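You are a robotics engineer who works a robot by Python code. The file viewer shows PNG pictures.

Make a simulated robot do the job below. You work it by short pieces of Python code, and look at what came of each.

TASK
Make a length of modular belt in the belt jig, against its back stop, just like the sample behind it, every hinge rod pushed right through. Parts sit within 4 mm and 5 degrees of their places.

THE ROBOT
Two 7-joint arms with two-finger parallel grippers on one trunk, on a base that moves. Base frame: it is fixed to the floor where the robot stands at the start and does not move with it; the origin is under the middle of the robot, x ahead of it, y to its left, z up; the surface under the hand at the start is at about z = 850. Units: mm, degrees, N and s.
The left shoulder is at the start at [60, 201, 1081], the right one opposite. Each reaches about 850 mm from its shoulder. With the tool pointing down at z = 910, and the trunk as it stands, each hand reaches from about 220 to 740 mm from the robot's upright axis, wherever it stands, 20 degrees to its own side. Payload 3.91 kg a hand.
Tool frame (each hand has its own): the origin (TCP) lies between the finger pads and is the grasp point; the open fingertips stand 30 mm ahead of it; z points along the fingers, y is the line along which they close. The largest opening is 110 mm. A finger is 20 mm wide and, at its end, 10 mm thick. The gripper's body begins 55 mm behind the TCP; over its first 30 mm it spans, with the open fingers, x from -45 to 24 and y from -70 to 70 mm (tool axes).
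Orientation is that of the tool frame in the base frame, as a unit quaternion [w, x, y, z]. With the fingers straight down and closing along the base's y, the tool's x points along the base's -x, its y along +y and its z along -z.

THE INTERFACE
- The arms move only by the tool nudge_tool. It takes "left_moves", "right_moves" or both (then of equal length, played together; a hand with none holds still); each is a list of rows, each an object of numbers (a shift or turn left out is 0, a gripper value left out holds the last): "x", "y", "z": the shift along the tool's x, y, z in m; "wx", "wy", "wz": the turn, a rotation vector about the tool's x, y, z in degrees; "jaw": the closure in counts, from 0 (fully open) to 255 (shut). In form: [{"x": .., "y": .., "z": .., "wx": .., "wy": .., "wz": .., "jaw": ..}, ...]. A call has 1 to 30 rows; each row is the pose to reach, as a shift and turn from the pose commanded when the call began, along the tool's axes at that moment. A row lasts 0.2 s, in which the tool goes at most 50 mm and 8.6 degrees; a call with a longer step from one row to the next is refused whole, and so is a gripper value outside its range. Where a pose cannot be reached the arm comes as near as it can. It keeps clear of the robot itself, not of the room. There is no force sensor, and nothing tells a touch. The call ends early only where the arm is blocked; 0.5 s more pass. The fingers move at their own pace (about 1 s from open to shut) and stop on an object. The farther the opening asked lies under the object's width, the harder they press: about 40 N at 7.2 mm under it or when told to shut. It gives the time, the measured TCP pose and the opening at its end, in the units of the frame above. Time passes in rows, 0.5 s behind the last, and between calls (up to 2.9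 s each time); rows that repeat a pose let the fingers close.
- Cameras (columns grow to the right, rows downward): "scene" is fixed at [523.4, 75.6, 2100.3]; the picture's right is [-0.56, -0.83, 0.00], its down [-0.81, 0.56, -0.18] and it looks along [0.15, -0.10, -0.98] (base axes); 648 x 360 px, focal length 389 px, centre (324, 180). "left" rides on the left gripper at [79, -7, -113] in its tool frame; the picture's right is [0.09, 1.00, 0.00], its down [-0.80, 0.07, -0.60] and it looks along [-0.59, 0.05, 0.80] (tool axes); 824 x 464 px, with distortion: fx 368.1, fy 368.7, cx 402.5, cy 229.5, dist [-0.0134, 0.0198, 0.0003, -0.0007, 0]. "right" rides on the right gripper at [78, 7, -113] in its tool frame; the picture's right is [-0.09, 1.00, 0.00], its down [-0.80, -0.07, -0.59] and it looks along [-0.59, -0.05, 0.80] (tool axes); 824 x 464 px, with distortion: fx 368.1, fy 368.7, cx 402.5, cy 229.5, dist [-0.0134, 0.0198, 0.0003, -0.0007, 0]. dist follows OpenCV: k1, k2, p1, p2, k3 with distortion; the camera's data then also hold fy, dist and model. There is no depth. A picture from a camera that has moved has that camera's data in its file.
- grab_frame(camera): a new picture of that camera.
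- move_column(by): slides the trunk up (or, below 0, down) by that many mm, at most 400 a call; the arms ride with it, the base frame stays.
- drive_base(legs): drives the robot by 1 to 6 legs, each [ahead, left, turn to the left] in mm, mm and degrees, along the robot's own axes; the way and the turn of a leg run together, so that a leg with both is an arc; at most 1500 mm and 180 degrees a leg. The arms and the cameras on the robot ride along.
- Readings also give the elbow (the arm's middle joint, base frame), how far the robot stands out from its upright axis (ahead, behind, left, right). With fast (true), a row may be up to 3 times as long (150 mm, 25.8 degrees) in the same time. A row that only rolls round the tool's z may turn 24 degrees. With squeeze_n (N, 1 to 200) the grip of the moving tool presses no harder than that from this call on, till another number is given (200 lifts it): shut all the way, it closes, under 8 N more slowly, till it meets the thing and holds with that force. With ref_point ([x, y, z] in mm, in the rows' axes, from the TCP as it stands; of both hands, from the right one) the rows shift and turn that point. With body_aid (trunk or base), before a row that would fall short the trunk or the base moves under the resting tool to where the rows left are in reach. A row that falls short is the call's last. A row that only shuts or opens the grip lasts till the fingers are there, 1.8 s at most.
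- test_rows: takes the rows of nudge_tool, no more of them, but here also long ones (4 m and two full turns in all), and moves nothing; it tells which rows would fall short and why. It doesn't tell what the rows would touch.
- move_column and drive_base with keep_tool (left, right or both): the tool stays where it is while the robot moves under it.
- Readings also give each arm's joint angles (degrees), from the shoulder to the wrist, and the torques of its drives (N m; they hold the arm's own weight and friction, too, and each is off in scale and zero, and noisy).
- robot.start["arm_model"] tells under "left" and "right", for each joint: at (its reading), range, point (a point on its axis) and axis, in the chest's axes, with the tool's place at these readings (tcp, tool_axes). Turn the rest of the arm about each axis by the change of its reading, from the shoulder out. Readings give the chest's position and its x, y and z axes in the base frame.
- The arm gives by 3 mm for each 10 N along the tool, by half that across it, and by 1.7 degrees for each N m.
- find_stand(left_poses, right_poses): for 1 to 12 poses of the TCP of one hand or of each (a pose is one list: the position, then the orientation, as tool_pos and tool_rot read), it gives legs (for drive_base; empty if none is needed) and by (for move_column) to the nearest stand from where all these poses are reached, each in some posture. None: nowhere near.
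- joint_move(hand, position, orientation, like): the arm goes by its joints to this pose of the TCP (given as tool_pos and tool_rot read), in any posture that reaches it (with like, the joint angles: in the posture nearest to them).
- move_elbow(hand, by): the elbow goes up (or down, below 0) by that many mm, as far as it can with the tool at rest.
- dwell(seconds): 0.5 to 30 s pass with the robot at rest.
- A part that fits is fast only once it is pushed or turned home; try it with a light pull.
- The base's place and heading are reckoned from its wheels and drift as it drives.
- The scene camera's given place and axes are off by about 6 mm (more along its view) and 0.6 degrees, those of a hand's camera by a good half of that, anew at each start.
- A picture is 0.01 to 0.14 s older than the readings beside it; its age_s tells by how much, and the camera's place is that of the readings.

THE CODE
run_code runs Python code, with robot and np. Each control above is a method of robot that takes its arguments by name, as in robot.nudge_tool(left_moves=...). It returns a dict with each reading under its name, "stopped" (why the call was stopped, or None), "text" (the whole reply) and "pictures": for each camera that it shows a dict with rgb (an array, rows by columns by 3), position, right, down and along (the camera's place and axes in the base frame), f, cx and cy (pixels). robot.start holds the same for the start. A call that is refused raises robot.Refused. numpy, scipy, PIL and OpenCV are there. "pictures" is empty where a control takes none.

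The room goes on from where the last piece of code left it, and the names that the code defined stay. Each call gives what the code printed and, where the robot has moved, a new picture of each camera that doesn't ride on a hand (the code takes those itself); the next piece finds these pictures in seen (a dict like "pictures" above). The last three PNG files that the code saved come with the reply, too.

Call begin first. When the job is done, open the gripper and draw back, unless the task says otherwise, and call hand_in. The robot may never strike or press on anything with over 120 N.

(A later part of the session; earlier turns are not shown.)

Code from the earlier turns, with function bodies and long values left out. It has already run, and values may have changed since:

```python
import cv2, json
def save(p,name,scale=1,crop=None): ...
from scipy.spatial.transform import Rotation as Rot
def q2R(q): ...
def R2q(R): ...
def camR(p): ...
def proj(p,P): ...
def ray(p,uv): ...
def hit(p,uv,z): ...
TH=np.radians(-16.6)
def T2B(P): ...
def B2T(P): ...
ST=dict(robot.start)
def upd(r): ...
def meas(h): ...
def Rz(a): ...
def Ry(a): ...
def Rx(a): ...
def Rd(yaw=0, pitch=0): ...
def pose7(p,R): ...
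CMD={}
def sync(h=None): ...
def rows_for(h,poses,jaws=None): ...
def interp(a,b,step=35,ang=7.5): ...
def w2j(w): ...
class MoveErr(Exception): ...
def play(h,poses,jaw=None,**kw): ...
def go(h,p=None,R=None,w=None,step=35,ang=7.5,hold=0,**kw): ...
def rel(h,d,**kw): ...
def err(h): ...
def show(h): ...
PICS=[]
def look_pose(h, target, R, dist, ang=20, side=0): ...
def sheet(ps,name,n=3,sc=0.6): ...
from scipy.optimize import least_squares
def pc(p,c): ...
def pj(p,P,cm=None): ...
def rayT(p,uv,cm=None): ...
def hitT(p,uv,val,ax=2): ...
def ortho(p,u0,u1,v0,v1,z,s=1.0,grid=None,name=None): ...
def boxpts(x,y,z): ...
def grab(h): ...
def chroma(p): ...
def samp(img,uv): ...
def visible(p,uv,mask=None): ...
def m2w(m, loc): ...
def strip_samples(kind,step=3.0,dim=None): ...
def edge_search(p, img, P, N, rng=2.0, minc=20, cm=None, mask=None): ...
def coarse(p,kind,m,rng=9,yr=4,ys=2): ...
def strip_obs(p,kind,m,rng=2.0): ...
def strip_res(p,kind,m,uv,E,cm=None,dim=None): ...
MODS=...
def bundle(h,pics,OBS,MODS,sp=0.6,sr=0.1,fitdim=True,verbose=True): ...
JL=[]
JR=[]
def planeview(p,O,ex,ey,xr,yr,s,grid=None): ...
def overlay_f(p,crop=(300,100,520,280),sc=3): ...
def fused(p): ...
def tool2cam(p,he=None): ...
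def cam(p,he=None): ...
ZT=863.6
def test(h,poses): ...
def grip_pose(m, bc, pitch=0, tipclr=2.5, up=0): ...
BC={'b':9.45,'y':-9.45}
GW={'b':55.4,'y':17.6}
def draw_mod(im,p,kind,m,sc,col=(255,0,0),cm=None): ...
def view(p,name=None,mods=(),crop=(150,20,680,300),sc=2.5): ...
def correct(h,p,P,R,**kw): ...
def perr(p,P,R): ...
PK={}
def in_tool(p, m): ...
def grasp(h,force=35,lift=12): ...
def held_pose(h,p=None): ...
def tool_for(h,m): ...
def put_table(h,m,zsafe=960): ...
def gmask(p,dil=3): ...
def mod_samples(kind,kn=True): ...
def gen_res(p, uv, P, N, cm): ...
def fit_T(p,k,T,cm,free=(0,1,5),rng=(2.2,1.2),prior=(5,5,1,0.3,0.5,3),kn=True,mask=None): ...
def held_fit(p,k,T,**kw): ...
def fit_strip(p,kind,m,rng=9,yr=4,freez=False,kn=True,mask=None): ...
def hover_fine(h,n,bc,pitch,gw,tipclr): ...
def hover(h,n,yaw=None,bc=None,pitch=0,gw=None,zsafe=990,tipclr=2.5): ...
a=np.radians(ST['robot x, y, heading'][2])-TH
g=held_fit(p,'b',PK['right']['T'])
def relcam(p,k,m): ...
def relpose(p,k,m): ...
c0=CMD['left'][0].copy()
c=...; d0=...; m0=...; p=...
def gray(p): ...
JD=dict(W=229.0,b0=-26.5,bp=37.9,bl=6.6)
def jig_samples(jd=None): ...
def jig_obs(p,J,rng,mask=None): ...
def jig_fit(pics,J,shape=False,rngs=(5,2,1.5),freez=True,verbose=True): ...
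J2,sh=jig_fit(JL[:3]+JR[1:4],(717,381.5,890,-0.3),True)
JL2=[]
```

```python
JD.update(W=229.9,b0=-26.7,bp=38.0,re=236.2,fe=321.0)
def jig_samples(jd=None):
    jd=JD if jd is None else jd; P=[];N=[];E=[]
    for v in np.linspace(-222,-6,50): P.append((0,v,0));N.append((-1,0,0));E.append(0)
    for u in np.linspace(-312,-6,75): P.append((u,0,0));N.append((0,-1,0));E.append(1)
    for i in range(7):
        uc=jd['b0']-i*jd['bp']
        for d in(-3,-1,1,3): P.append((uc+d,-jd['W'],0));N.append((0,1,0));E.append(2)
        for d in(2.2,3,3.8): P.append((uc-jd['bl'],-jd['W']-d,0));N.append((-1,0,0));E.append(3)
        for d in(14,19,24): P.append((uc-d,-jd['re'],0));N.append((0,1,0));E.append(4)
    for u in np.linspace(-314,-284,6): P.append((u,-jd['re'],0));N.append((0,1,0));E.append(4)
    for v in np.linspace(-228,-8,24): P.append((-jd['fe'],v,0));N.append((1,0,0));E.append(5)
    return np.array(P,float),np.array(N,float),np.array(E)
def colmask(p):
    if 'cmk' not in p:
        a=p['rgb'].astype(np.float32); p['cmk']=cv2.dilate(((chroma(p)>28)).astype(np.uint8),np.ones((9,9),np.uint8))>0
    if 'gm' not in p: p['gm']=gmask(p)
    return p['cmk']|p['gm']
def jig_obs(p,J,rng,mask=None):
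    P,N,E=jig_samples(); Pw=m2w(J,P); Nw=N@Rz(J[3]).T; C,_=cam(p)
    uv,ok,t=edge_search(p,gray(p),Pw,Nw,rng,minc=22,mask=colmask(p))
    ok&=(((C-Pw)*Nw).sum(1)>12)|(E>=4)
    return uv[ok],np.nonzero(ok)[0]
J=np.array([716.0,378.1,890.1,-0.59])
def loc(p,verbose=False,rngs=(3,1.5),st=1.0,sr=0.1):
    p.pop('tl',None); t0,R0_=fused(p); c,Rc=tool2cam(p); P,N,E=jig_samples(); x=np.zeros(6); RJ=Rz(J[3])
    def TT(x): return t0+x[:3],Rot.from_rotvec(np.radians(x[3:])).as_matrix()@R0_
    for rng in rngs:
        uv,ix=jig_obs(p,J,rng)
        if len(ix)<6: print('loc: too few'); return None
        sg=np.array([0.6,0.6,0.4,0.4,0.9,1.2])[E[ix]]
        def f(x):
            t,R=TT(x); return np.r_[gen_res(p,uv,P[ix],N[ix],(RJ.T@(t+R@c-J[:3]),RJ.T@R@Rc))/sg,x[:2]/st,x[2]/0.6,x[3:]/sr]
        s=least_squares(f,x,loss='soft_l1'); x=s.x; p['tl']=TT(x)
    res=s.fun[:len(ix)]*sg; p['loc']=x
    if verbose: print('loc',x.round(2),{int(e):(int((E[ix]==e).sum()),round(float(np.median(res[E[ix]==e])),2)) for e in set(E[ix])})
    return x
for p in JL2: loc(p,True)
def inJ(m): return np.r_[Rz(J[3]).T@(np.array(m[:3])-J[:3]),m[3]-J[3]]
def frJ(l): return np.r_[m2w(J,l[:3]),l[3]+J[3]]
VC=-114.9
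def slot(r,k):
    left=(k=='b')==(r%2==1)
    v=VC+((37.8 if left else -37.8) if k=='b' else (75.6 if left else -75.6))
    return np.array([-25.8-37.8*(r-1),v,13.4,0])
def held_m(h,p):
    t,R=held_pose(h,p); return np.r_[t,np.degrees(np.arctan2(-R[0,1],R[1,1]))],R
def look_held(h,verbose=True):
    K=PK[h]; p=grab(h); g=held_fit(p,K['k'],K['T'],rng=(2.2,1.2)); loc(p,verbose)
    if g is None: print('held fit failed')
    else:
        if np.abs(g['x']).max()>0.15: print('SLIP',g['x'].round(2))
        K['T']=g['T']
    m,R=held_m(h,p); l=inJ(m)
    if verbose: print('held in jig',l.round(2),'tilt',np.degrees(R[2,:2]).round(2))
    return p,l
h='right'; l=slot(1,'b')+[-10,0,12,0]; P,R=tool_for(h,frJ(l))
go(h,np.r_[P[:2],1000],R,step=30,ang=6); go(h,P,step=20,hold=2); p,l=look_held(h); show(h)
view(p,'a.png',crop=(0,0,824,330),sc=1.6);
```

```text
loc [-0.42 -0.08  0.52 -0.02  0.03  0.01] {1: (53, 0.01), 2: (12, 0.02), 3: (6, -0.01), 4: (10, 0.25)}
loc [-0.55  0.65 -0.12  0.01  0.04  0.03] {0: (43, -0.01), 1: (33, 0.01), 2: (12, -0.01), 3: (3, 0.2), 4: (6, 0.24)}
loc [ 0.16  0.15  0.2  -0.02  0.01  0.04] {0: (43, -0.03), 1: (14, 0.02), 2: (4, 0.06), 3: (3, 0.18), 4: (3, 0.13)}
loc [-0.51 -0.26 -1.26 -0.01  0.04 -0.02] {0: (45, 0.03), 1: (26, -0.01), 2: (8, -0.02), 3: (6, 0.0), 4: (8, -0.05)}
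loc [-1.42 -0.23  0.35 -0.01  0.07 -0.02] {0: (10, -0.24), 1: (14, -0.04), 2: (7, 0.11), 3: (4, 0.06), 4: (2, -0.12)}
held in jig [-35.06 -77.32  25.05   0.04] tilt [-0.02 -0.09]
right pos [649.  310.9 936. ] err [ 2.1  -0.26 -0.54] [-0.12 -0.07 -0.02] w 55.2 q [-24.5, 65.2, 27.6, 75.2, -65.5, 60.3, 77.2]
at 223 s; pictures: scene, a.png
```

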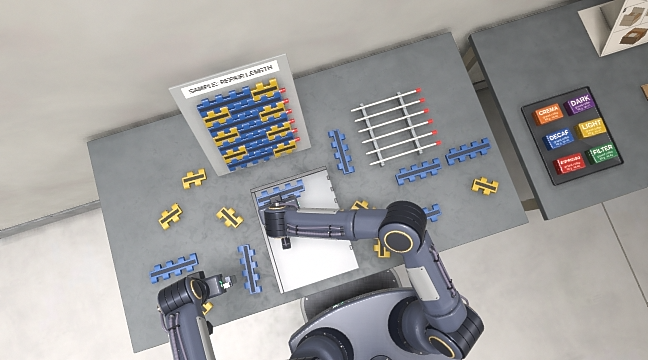

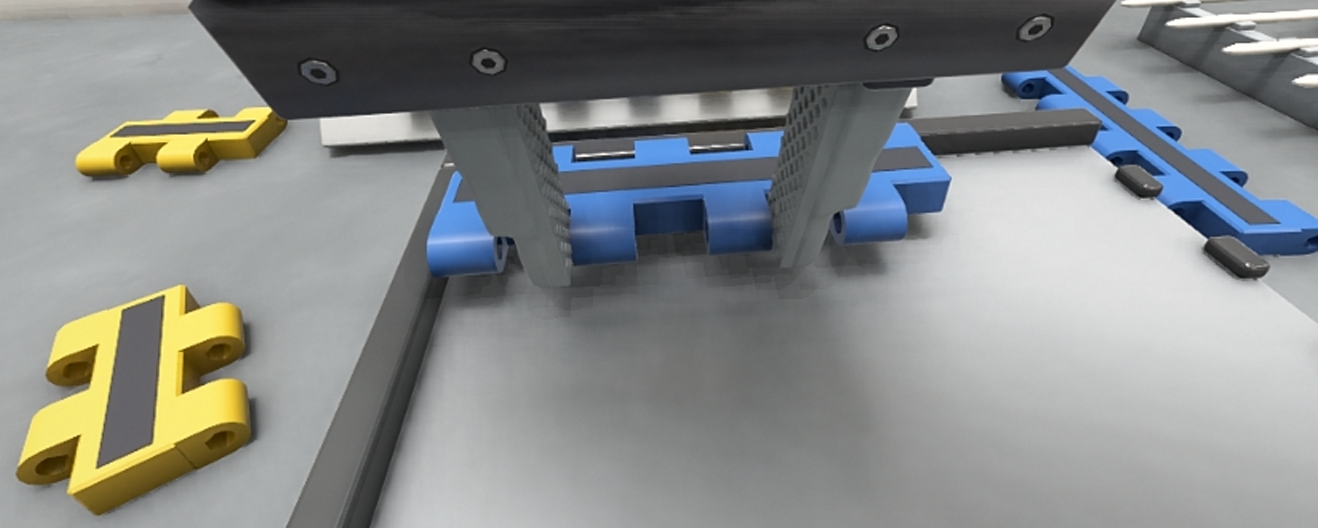

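```python
def servo(h,p,l,target,gain=1.0,rot=True,step=5):
    # move so that the held module goes from jig pose l to target
    P,R=tool_for(h,frJ(target)); t,Rt=fused(p)
    w=Rot.from_matrix(R@Rt.T).as_rotvec()*(gain if rot else 0); dR=Rot.from_rotvec(w).as_matrix()
    off=Rt@PK[h]['T'][0]; d=Rz(J[3])@(np.array(target[:3])-l[:3])*gain
    go(h,CMD[h][0]+d+off-dR@off,dR@CMD[h][1],step=step,hold=2)
    return look_held(h)
PLACED={}
def survey(h,r,vc=None,names=None,up=105,pitch=8,du=10):
    l=slot(r,'b'); c=m2w(J,(l[0]+du,VC if vc is None else vc,up+30)); go(h,c,Rd(J[3],pitch),hold=2); p=grab(h); loc(p,True); return p,measure(p,names)
def measure(p,names=None):
    out=[]
    for key in (names or PLACED):
        k=key[1]; f=fit_strip(p,k,frJ(PLACED[key]),2,0,kn=False)
        if f and f['rms']<0.3 and f['n']>20:
            l=inJ(f['m']); PLACED[key]=l; out.append((k,f['m']))
            print(key,'off nominal',(l-slot(*key))[[0,1,3]].round(2),f['ends'],f['n'],round(f['rms'],2))
    return out
def release(h,key,l):
    K=PK[h]; go(h,w=K['gw']+7,hold=2); rel(h,[-1,0,6],step=3); rel(h,[-2,0,24],step=10); PLACED[key]=np.r_[l[:2],13.4,l[3]]; MODS.pop(K['n'],None)
tg=slot(1,'b')
p,l=servo(h,p,l,tg+[-5,0,0.8,0])
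p,l=servo(h,p,l,tg+[0.2,0,0.6,0],step=2)
view(p,'a.png',crop=(0,0,824,330),sc=1.6);
```

```text
loc [-0.38  0.33  1.18 -0.01  0.29  0.02] {0: (12, -0.14), 1: (15, -0.0), 2: (8, 0.26), 3: (4, 0.23)}
held in jig [-30.17 -77.91  13.91   0.02] tilt [-0.16  0.02]
loc [-2.27 -0.33  0.36 -0.01  0.08 -0.02] {0: (13, -0.16), 1: (14, -0.09), 2: (8, 0.16), 3: (4, -0.04)}
held in jig [-27.47 -76.89  14.19   0.03] tilt [-0.18 -0.12]
at 225 s; pictures: scene, a.png
```

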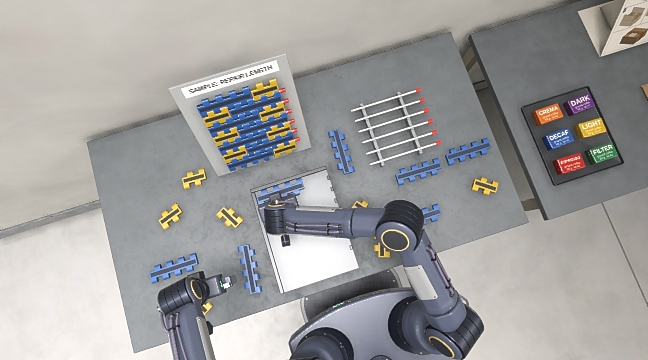

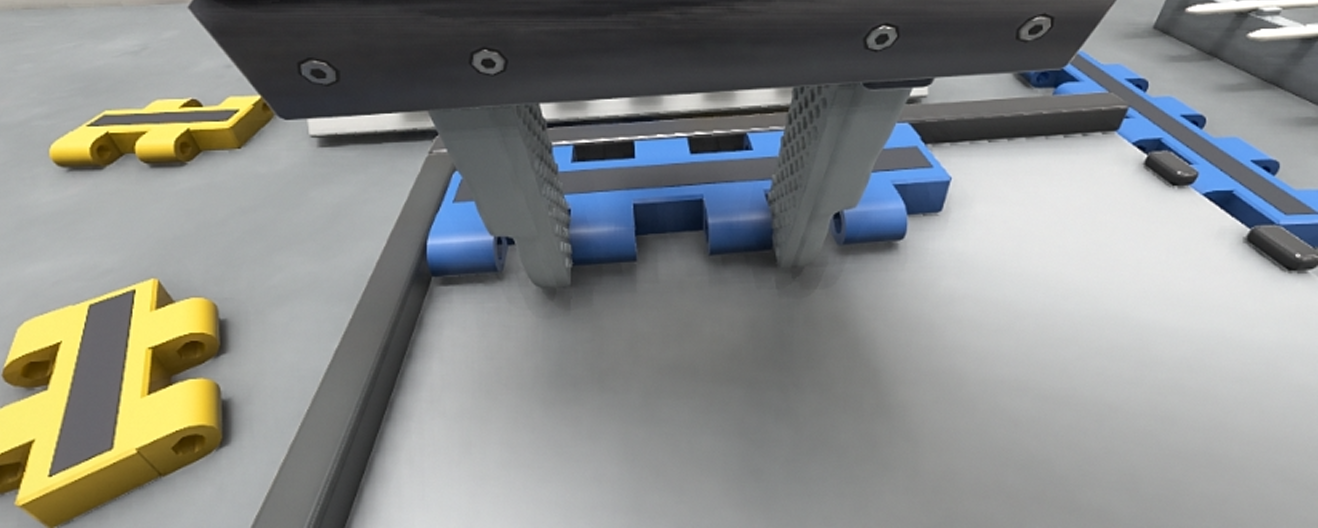

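```python
p,l=servo(h,p,l,l+[1.5,0,0,0],rot=False)
release(h,(1,'b'),l)
p,ms=survey(h,1); view(p,'a.png',ms,crop=(0,0,824,330),sc=1.6);
```

```text
loc [-1.41  0.1   0.57 -0.01  0.21 -0.01] {0: (12, -0.28), 1: (13, 0.06), 2: (8, 0.2), 3: (4, 0.44)}
held in jig [-26.9  -77.01  14.04   0.01] tilt [-0.46 -0.14]
loc [-0.92  0.48 -0.52  0.02  0.02 -0.01] {0: (26, -0.04), 1: (1, -0.13), 2: (5, -0.01), 3: (3, 0.09), 4: (3, -0.02)}
(1, 'b') off nominal [-0.66  0.31  0.02] [6, 6, 0] 106 0.1
at 230 s; pictures: scene, a.png
```

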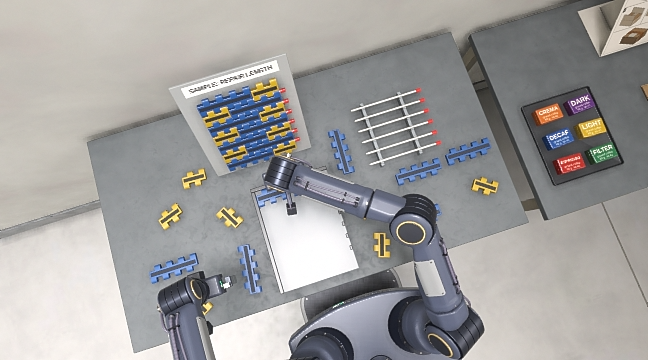

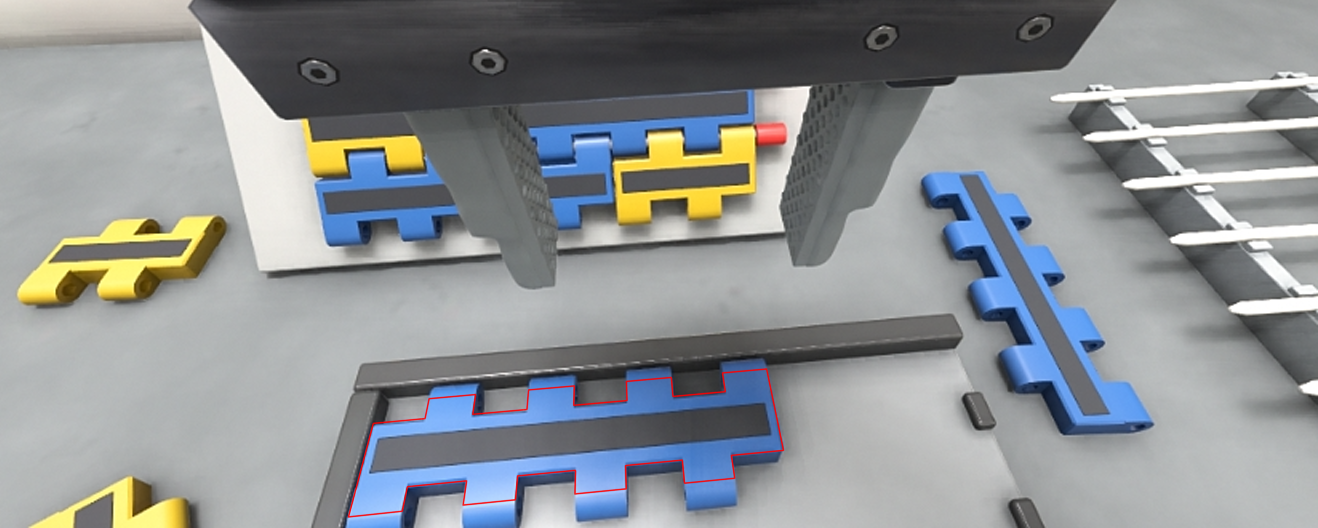

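```python
def slot(r,k):
    left=(k=='b')==(r%2==1)
    v=VC+((37.8 if left else -37.8) if k=='b' else (75.6 if left else -75.6))
    return np.array([-26.5-37.9*(r-1),v,13.4,0])
def survey(h,r,vc=None,names=None,up=95,pitch=0,du=5):
    l=slot(r,'b'); c=m2w(J,(l[0]+du,VC if vc is None else vc,up+30)); go(h,c,Rd(J[3],pitch),hold=2); p=grab(h); loc(p,True); return p,measure(p,names)
for n in MODS:
    if n not in('b6','b5'): MODS[n]=(MODS[n][0],np.array(MODS[n][1])+[-1.5,-3,0,0])
hover('right','y2',zsafe=1000)
p=grasp('right'); save(np.vstack([view(q,crop=(200,90,640,280),sc=2.2) for q in PK['right']['pics']]),'a.png')
```

```text
y2 hover [556.49  66.52 863.4  -52.34] [2, 0, 10] 0.09 err [0.27 0.09 0.91] [-0.29  0.    0.05]
y2 hover [555.5   65.83 863.4  -52.31] [3, 0, 10] 0.08 err [ 0.37 -0.21 -0.41] [0.52 0.25 0.03]
y2 hover [556.87  66.65 863.4  -52.27] [4, 0, 10] 0.1 err [-0.07  0.83 -0.18] [-0.14 -0.14  0.17]
y2 hover [557.07  66.21 863.4  -52.31] [3, 0, 10] 0.11 err [ 0.28 -0.27  0.09] [-0.18 -0.12  0.08]
down: module [556.44  65.64 863.4  -52.27] err [ 0.15  0.57 -0.54] [-0.18 -0.17  0.1 ]
closed w 17.4 module [556.38  66.25 863.4  -52.37] in tool [-23.95   9.9   19.53]
lifted w 17.4 slip [0.01 0.   0.   0.   0.   0.01] 0.14 [6, 0, 4]
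at 240 s; pictures: scene, a.png
```

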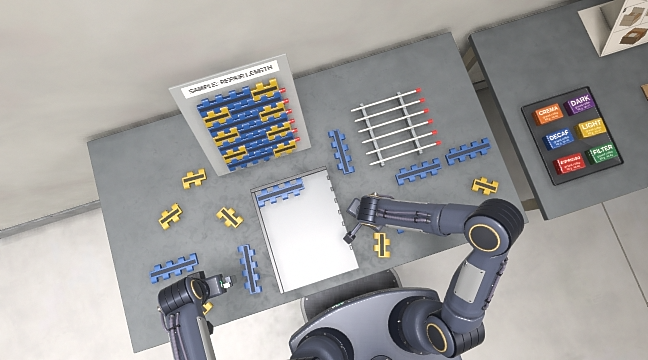

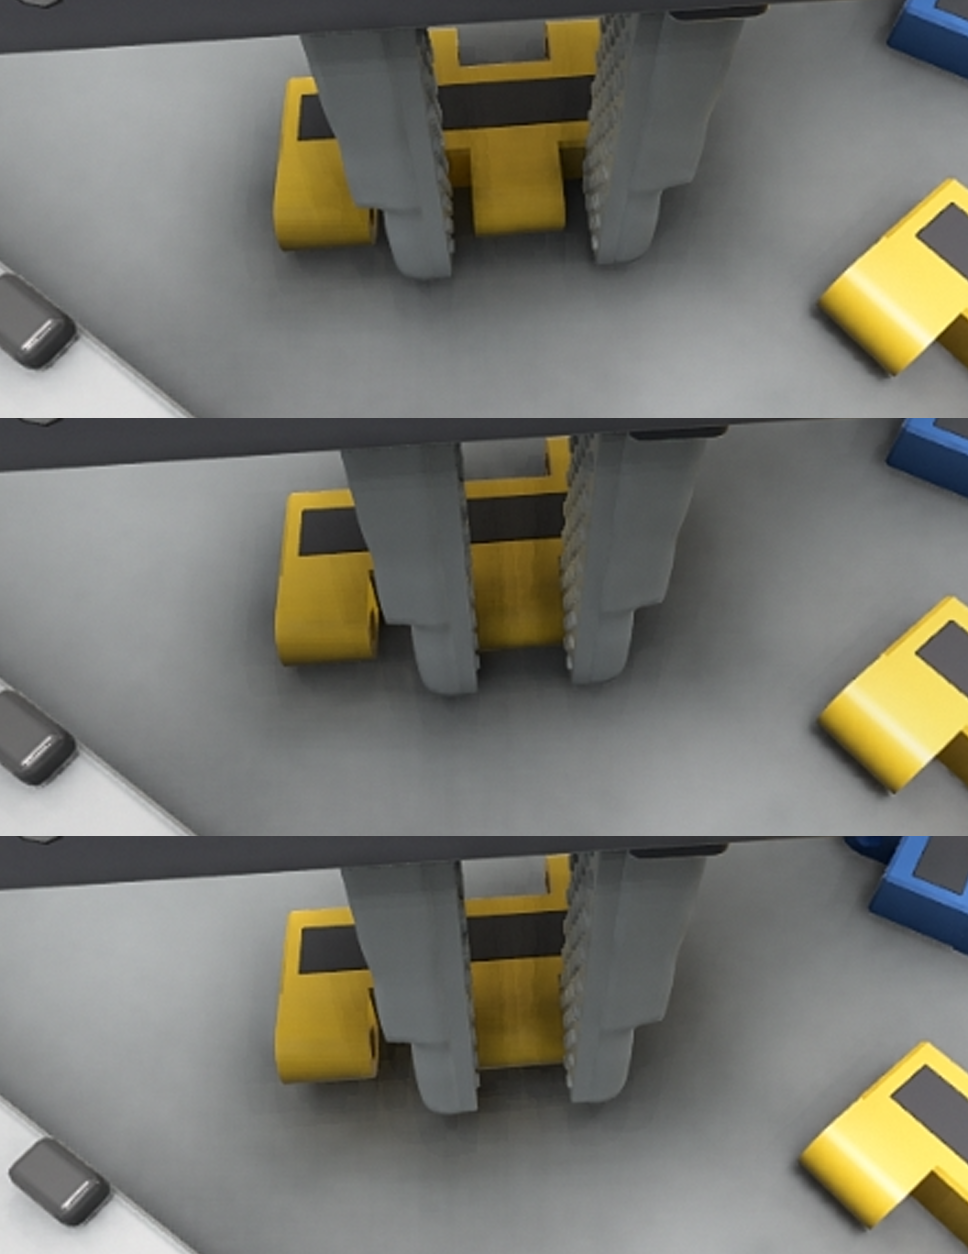

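```python
def target(r,k):
    tg=slot(r,k).copy()
    if r>1:
        offs=[PLACED[(r-1,'b')]-slot(r-1,'b')]+([PLACED[(r-1,'y')]-slot(r-1,'y')] if k=='b' else [])
        tg[1]+=0.7*np.mean([o[1] for o in offs]); tg[0]+=0.8*np.mean([o[0] for o in offs])
    return tg
def approach(h,r,zsafe=965):
    k=PK[h]['k']; tg=target(r,k); second=((r,'b') in PLACED) or ((r,'y') in PLACED)
    back=26 if second else (19 if r>1 else 8)
    pre=tg+[-back,0,17,0]; P,R=tool_for(h,frJ(pre))
    go(h,np.r_[CMD[h][0][:2],max(zsafe,CMD[h][0][2])],step=20); go(h,np.r_[P[:2],zsafe],R,step=30,ang=6); go(h,P,step=12,hold=2)
    p,l=look_held(h)
    if abs(l[1]-pre[1])>0.7 or abs(l[3])>0.3: p,l=servo(h,p,l,pre)
    pre=tg+[-back,0,0.8,0]; p,l=servo(h,p,l,pre)
    for it in range(3):
        if abs(l[1]-tg[1])<0.45 and abs(l[3])<0.3 and abs(l[2]-pre[2])<0.7: break
        p,l=servo(h,p,l,np.r_[l[0]+0.7,pre[1:]],gain=0.7)
    PK[h].update(r=r,tg=tg,back=back); return p,l
def slide(h,p,l):
    K=PK[h]; tg=K['tg']; r=K['r']
    stops=[s for s in(-19.5,-9.5) if s>l[0]-tg[0]+3]
    for s in stops+[0]:
        want=np.r_[tg[0]+s+(0.2 if s==0 else 0),l[1]+0.7*(tg[1]-l[1]),l[2]+0.5*(tg[2]+0.7-l[2]),0]
        p,l=servo(h,p,l,want,rot=False,step=3)
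        if s<0: assert l[0]>want[0]-2.0 and l[2]<tg[2]+2.2,'blocked at %g'%s
    for it in range(2):
        if l[0]<tg[0]-0.45 and l[0]>tg[0]-3: p,l=servo(h,p,l,np.r_[tg[0]+0.1,l[1:]],rot=False,step=3)
    return p,l
p,l=approach('right',1); p,l=slide('right',p,l); view(p,'a.png',crop=(0,0,824,330),sc=1.6)
assert abs(l[0]-PK['right']['tg'][0])<1.5
release('right',(1,'y'),l)
p,ms=survey('right',1); view(p,'b.png',ms,crop=(0,0,824,330),sc=1.6);
```

```text
loc [ 0.18  0.56 -0.04  0.01 -0.    0.01] {2: (6, 0.11), 3: (6, 0.01), 4: (6, -0.52)}
held in jig [ -50.67 -190.91   29.5     0.02] tilt [ 0.15 -0.2 ]
loc [ 0.13  0.32 -0.07  0.    0.    0.01] {2: (8, 0.06), 3: (3, 0.01), 4: (6, -0.54)}
held in jig [ -52.23 -190.98   13.98    0.02] tilt [-0.35 -0.13]
loc [-0.22  0.34 -0.1   0.    0.    0.  ] {2: (7, 0.07), 3: (3, -0.01), 4: (6, -0.44)}
held in jig [ -51.35 -190.67   13.3     0.05] tilt [0.17 0.12]
loc [-0.26  0.3  -0.11  0.    0.    0.01] {2: (7, 0.06), 3: (3, -0.01), 4: (6, -0.5)}
held in jig [ -51.2  -190.59   13.4     0.06] tilt [0.17 0.12]
loc [ 0.09  0.73 -0.1   0.01  0.    0.01] {2: (7, 0.08), 3: (3, -0.0), 4: (6, -0.52)}
held in jig [ -50.71 -190.45   14.38    0.01] tilt [-0.32  0.23]
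loc [ 0.2   0.39  0.06  0.   -0.   -0.  ] {2: (4, 0.11), 3: (6, 0.01), 4: (6, -0.41)}
held in jig [ -45.26 -189.91   14.49    0.06] tilt [-0.36  0.23]
loc [-0.2   1.07 -0.19  0.01 -0.   -0.  ] {2: (4, 0.09), 3: (6, -0.0), 4: (6, -0.42)}
held in jig [ -37.58 -190.48   15.26    0.04] tilt [-0.3   0.23]
loc [-0.7   1.   -0.4   0.01  0.    0.01] {2: (8, 0.09), 3: (6, -0.02), 4: (6, -0.53)}
held in jig [ -26.12 -190.47   14.81    0.  ] tilt [-0.38  0.25]
loc [-0.28 -0.34 -0.17 -0.    0.   -0.03] {0: (16, 0.02), 1: (4, -0.06), 2: (4, -0.01), 3: (3, -0.03), 4: (5, -0.01)}
(1, 'b') off nominal [0.1  0.24 0.05] [6, 6, 0] 106 0.08
(1, 'y') off nominal [-0.02  0.09  0.38] [6, 6, 0] 56 0.1
at 256 s; pictures: scene, a.png, b.png
```

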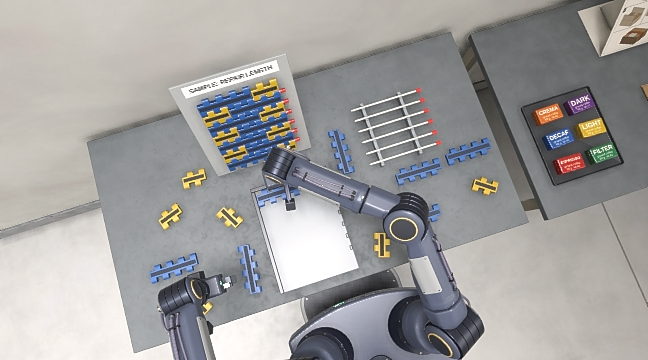

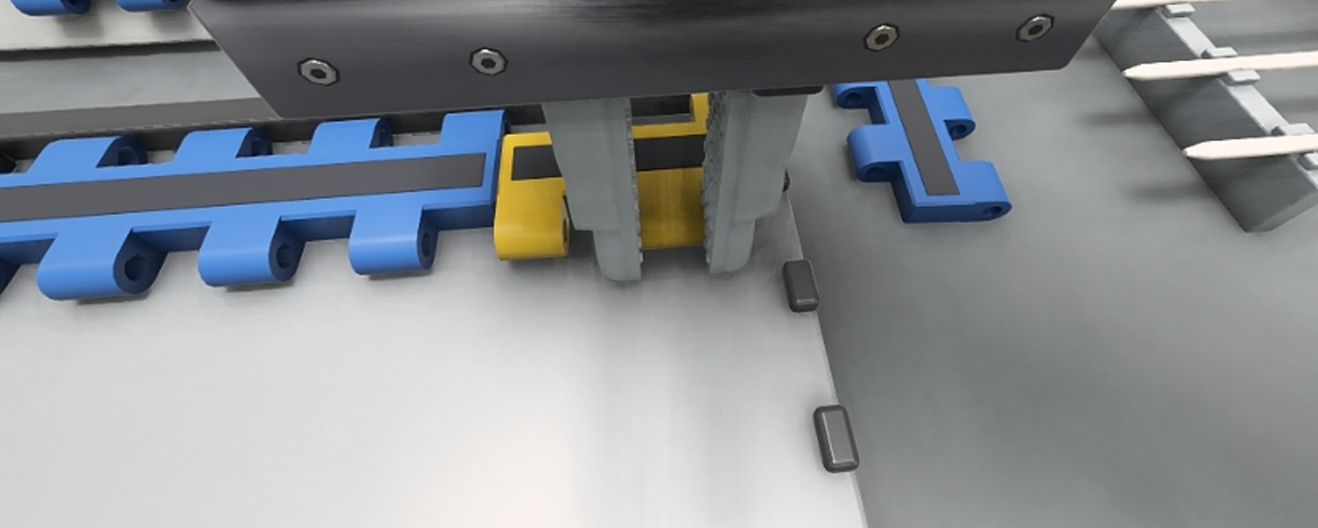

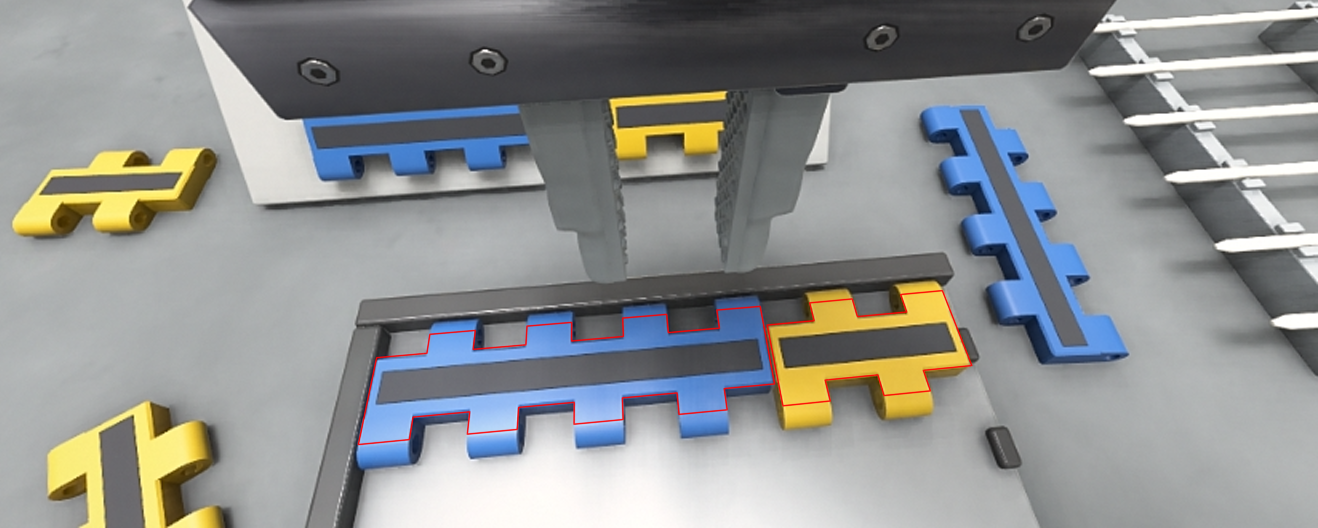

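```python
PARK={'right':(520,-120,1040),'left':(480,560,1050)}
def park(h):
    if CMD[h][0][2]<1000: go(h,np.r_[CMD[h][0][:2],1010],step=25)
    go(h,PARK[h],Rd(0,0))
park('right')
hover('left','y5',zsafe=1000); grasp('left')
p,l=approach('left',2); view(p,'a.png',crop=(0,0,824,330),sc=1.6);
```

```text
Traceback (most recent call last):
  File "code39", line 7, in <module>
    hover('left','y5',zsafe=1000); grasp('left')
    ~~~~~^^^^^^^^^^^^^^^^^^^^^^^^
  File "code30", line 67, in hover
    assert f and f['rms']<0.35,('no fit',f and f['rms'])
           ^^^^^^^^^^^^^^^^^^^
AssertionError: ('no fit', None)
at 263 s; pictures: scene
```

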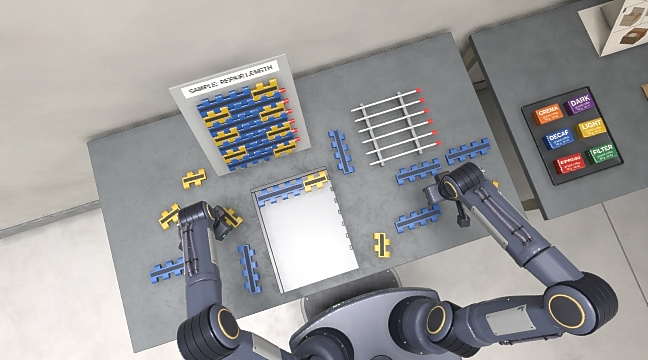

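```python
p=PICS[-1]; q=dict(p); im=p['rgb'].copy(); im[gmask(p),0]//=2; q['rgb']=im
view(q,'a.png',[MODS['y5']],crop=(100,0,724,330),sc=2.2); show('left'); print(coarse(p,'y',MODS['y5'][1],12,6),MODS['y5'])
```

```text
left pos [652.1 499.1 945.3] err [2.41 0.43 0.21] [-0.   -0.    0.11] w 26.8 q [2.8, 37.3, -12.2, 85.1, -15.0, 54.8, -64.8]
[663.28995532 477.63366649 863.99260463 -61.16832719] ('y', array([669.28995532, 482.63366649, 863.99260463, -61.16832719]))
at 263 s; pictures: a.png
```

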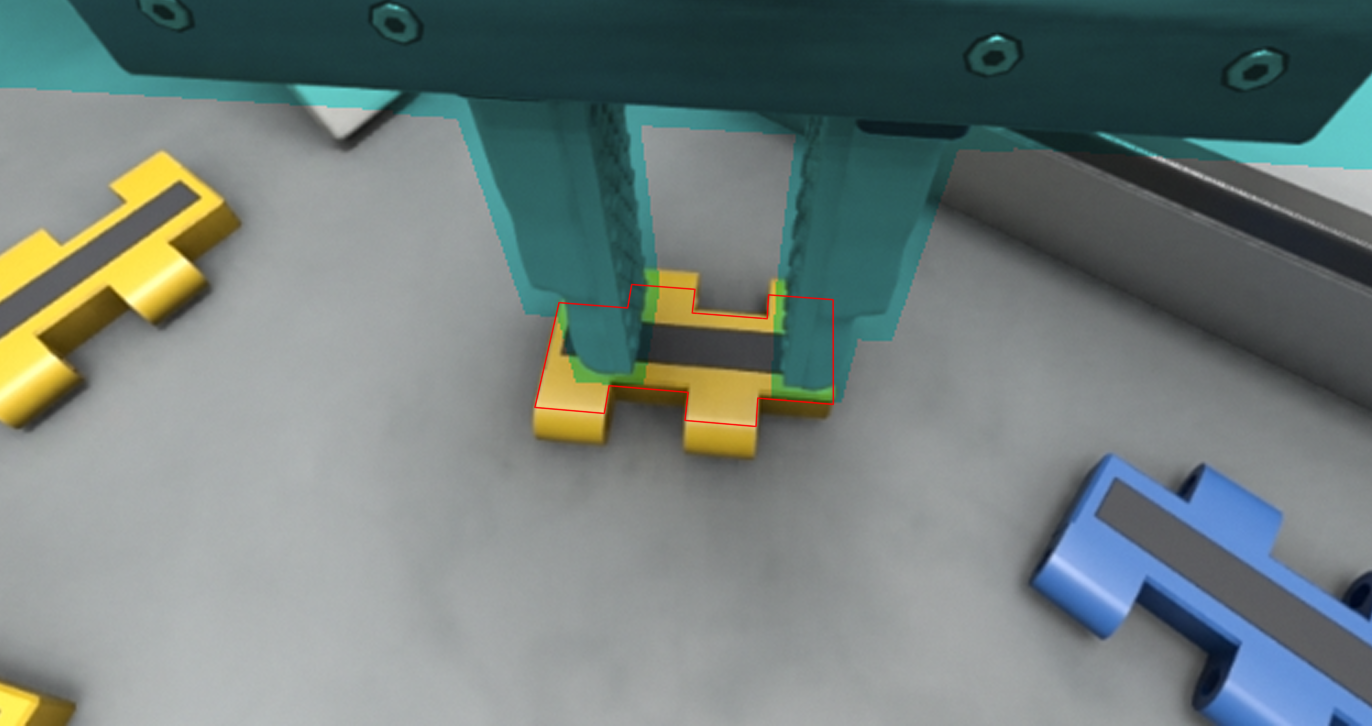

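```python
def coarse(p,kind,m,rng=9,yr=4,ys=2):
    P,N,E=mod_samples(kind); ch=cv2.GaussianBlur(chroma(p),(0,0),1.0); best=(-1e9,None)
    g=np.arange(-rng,rng+.1,1.0); D=np.array([(a,b,0) for a in g for b in g])
    wt=np.where(E[:,0]==1,2.5,np.where(E[:,0]==2,1.5,1)); pen=np.where(E[:,0]==2,1,2)
    for dy in np.arange(-yr,yr+.1,ys):
        mm=(m[0],m[1],m[2],m[3]+dy); A=m2w(mm,P+N*1.8);B=m2w(mm,P-N*1.8)
        ua=pj(p,A[None]+D[:,None]);ub=pj(p,B[None]+D[:,None]); v=visible(p,ua)&visible(p,ub)
        sc=((np.minimum(samp(ch,ua),90)-pen*np.minimum(samp(ch,ub),90)-15)*v*wt).sum(1)-2*(D**2).sum(1); k=sc.argmax()
        if sc[k]>best[0]: best=(sc[k],np.array([m[0]+D[k,0],m[1]+D[k,1],m[2],mm[3]]))
    return best[1]
def hover(h,n,yaw=None,bc=None,pitch=0,gw=None,zsafe=1000,tipclr=2.5,fwd=22):
    k,m=MODS[n]; m=np.array(m,float); m[2]=ZT
    if yaw is not None: m[3]+=180*round((yaw-m[3])/180)
    bc=BC[k] if bc is None else bc; gw=GW[k] if gw is None else gw
    P,R=grip_pose(m,bc,pitch,tipclr); P=P+Rz(m[3])@[fwd,0,0]
    if np.linalg.norm(CMD[h][0][:2]-P[:2])>40:
        if CMD[h][0][2]<zsafe-1: go(h,np.r_[CMD[h][0][:2],zsafe])
        go(h,np.r_[P[:2],zsafe],R,w=gw+9)
    go(h,P+[0,0,70],R,w=gw+9,hold=2); p=grab(h); f=fit_strip(p,k,m,10,4)
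    assert f and f['rms']<0.35,('no fit',f and f['rms'])
    m=f['m']; MODS[n]=(k,m); P,R=grip_pose(m,bc,pitch,tipclr,17)
    correct(h,p,P+[0,0,25],R,step=20); rel(h,[0,0,-25],step=12,hold=2)
    return hover_fine(h,n,bc,pitch,gw,tipclr)
def hover_fine(h,n,bc,pitch,gw,tipclr):
    k,m=MODS[n]
    for it in range(4):
        p=grab(h); f=fit_strip(p,k,m,2,0); assert f and f['rms']<0.35,('no fit2',f and f['rms'])
        m=f['m']; P,R=grip_pose(m,bc,pitch,tipclr,17); e,w=perr(p,P,R)
        print(n,'hover',m.round(2),f['ends'],round(f['rms'],2),'err',e.round(2),w.round(2))
        if np.abs(e).max()<1.3 and np.abs(w).max()<0.5: break
        if it<3: correct(h,p,P,R,hold=2)
    MODS[n]=(k,m); PK[h]=dict(n=n,k=k,m=m,bc=bc,pitch=pitch,gw=gw,p=p,tipclr=tipclr,e=e*0.8)
    return p
hover('left','y5'); grasp('left')
p,l=approach('left',2); view(p,'a.png',crop=(0,0,824,330),sc=1.6);
```

```text
y5 hover [670.34 481.44 863.6  -61.68] [0, 0, 10] 0.07 err [0.24 0.57 0.37] [-0.04  0.01 -0.11]
down: module [670.28 481.34 863.6  -61.45] err [ 0.47 -0.94 -1.03] [ 0.01 -0.06  0.08]
closed w 16.8 module [671.35 481.61 863.6  -61.22] in tool [-24.05   9.95  19.53]
lifted w 16.8 slip [ 0.  0.  0.  0.  0. -0.] 0.1 [3, 0, 2]
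loc [-0.5  -0.5   1.2  -0.04 -0.   -0.02] {1: (12, -0.01), 2: (4, 0.11), 3: (3, -0.01), 4: (2, -0.38)}
held in jig [-81.74 -39.9   30.3   -0.14] tilt [-0.14  0.04]
loc [-0.7  -0.04  0.01  0.    0.01 -0.01] {1: (13, -0.04), 2: (4, 0.05), 3: (3, -0.03), 4: (2, -0.4)}
held in jig [-82.71 -38.68  30.66  -0.11] tilt [-0.14  0.  ]
loc [ 0.    0.5   0.2  -0.01 -0.01  0.  ] {1: (13, -0.19), 2: (1, 0.04)}
held in jig [-82.59 -39.42  14.41   0.3 ] tilt [ 0.3  -0.06]
loc [ 0.01  1.63  0.08  0.01 -0.01  0.02] {1: (15, 0.33)}
held in jig [-82.14 -37.67  13.45  -0.11] tilt [0.29 0.01]
loc [ 0.    0.4   0.02  0.   -0.01  0.03] {1: (15, -0.38)}
held in jig [-81.46 -39.96  13.31  -0.14] tilt [-0.34  0.14]
loc [ 0.    0.4   0.02  0.   -0.01  0.02] {1: (14, -0.41)}
held in jig [-82.14 -38.76  13.86   0.47] tilt [0.08 0.02]
at 280 s; pictures: scene, a.png
```

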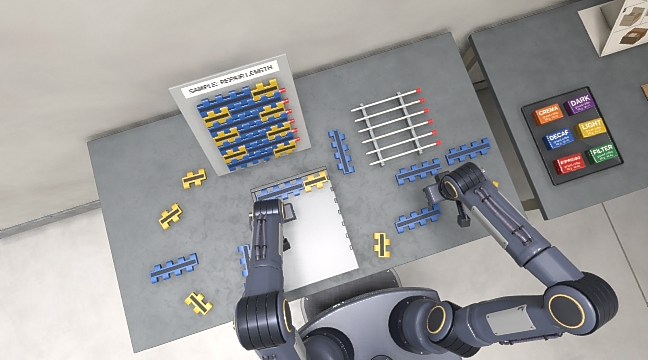

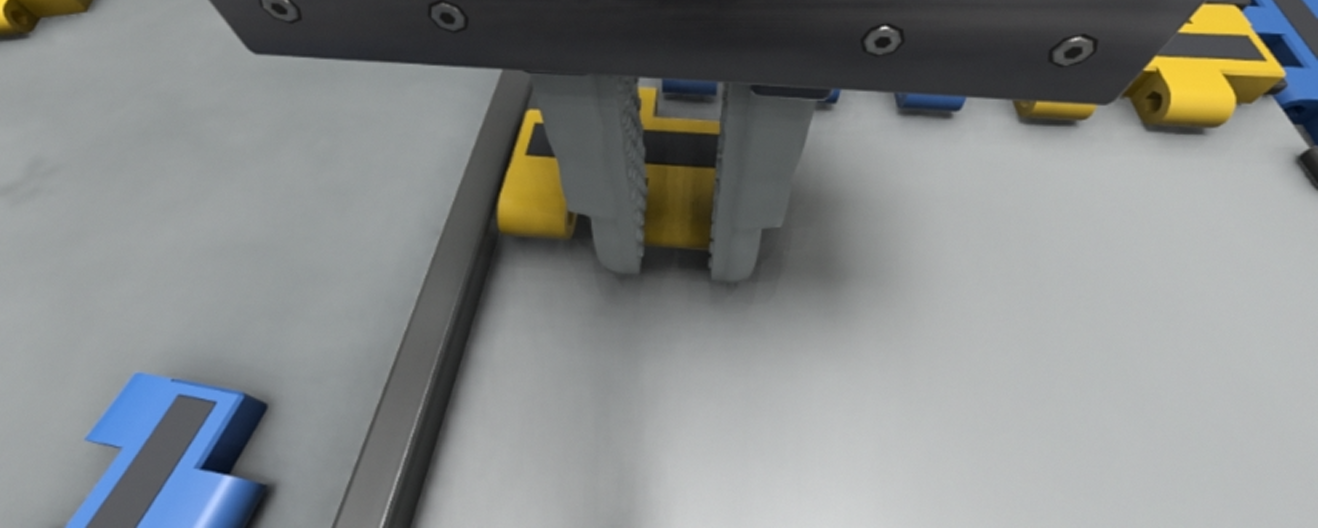

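```python
BODY={'left':[(50,-5),(50,0),(125,95),(148,136),(243,269),(1120,318),(1232,186),(1216,164),(1260,135),(1322,62),(1322,-5)],
      'right':[(48,-5),(48,0),(160,165),(189,217),(278,335),(1071,288),(1150,172),(1137,150),(1165,125),(1262,0),(1262,-5)]}
def gmask(p,dil=3):
    m=np.zeros(p['rgb'].shape[:2],np.uint8)
    if p['hand']=='scene': return m>0
    cm=tool2cam(p); w=p.get('w',110)/2; boxes=[]
    for s in(1,-1):
        boxes+= [boxpts([-10,10],[s*w,s*(w+10)],[30,0]),boxpts([-10,10.5],[s*w,s*(w+15)],[5,-55]),boxpts([-15,18],[s*w,s*(w+18)],[-48,-62])]
    for b in boxes:
        c=(b-cm[0])@cm[1]; uv=np.stack([p['f']*c[:,0]/c[:,2]+p['cx'],p['f']*c[:,1]/c[:,2]+p['cy']],1)
        cv2.fillConvexPoly(m,cv2.convexHull(np.clip(uv,-3000,3000).astype(np.int32)),1)
    cv2.fillPoly(m,[(np.array([823,463])-np.array(BODY[p['hand']])/1.6).round().astype(np.int32)],1)
    return cv2.dilate(m,np.ones((2*dil+1,2*dil+1),np.uint8))>0
for q in PICS: q.pop('gm',None)
uv,ix=jig_obs(p,J,1.5); P,N,E=jig_samples(); RJ=Rz(J[3]); C,Rc=cam(p)
print(np.c_[P[ix][:,0],E[ix],gen_res(p,uv,P[ix],N[ix],(RJ.T@(C-J[:3]),RJ.T@Rc))].round(2).tolist())
a=planeview(p,J[:3],-RJ[:,1],RJ[:,0],(-20,60),(-180,-50),7,10)
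q=dict(p); im=p['rgb'].copy(); im[gmask(p),0]//=2; q['rgb']=im
save(a,'a.png'); view(q,'b.png',crop=(0,0,824,464),sc=1.5)
ts=np.arange(-4,4.1,0.5)
for u in(-120,-140,-160): print(u,samp(gray(p),pj(p,m2w(J,np.c_[np.full_like(ts,u),-ts,0*ts]))).round(0))
```

```text
[[-171.41, 1.0, -0.45], [-167.27, 1.0, -0.4], [-163.14, 1.0, 0.97], [-159.0, 1.0, -0.43], [-154.86, 1.0, 0.83], [-150.73, 1.0, -0.5], [-146.59, 1.0, -0.52], [-142.46, 1.0, -0.52], [-138.32, 1.0, -0.47], [-134.19, 1.0, -0.51], [-130.05, 1.0, 1.01], [-125.92, 1.0, 1.1], [-121.78, 1.0, 1.32], [-117.65, 1.0, 1.04]]
-120 [ 45.  45.  42.  40.  36.  33.  35.  46.  54.  60.  70.  81.  90.  97. 103. 108. 113.]
-140 [ 46.  48.  46.  43.  40.  37.  36.  56.  69.  77.  90. 105. 116. 124. 129. 136. 140.]
-160 [ 48.  48.  46.  42.  40.  36.  34.  53.  69.  82. 100. 114. 126. 135. 145. 151. 155.]
at 280 s; pictures: a.png, b.png
```

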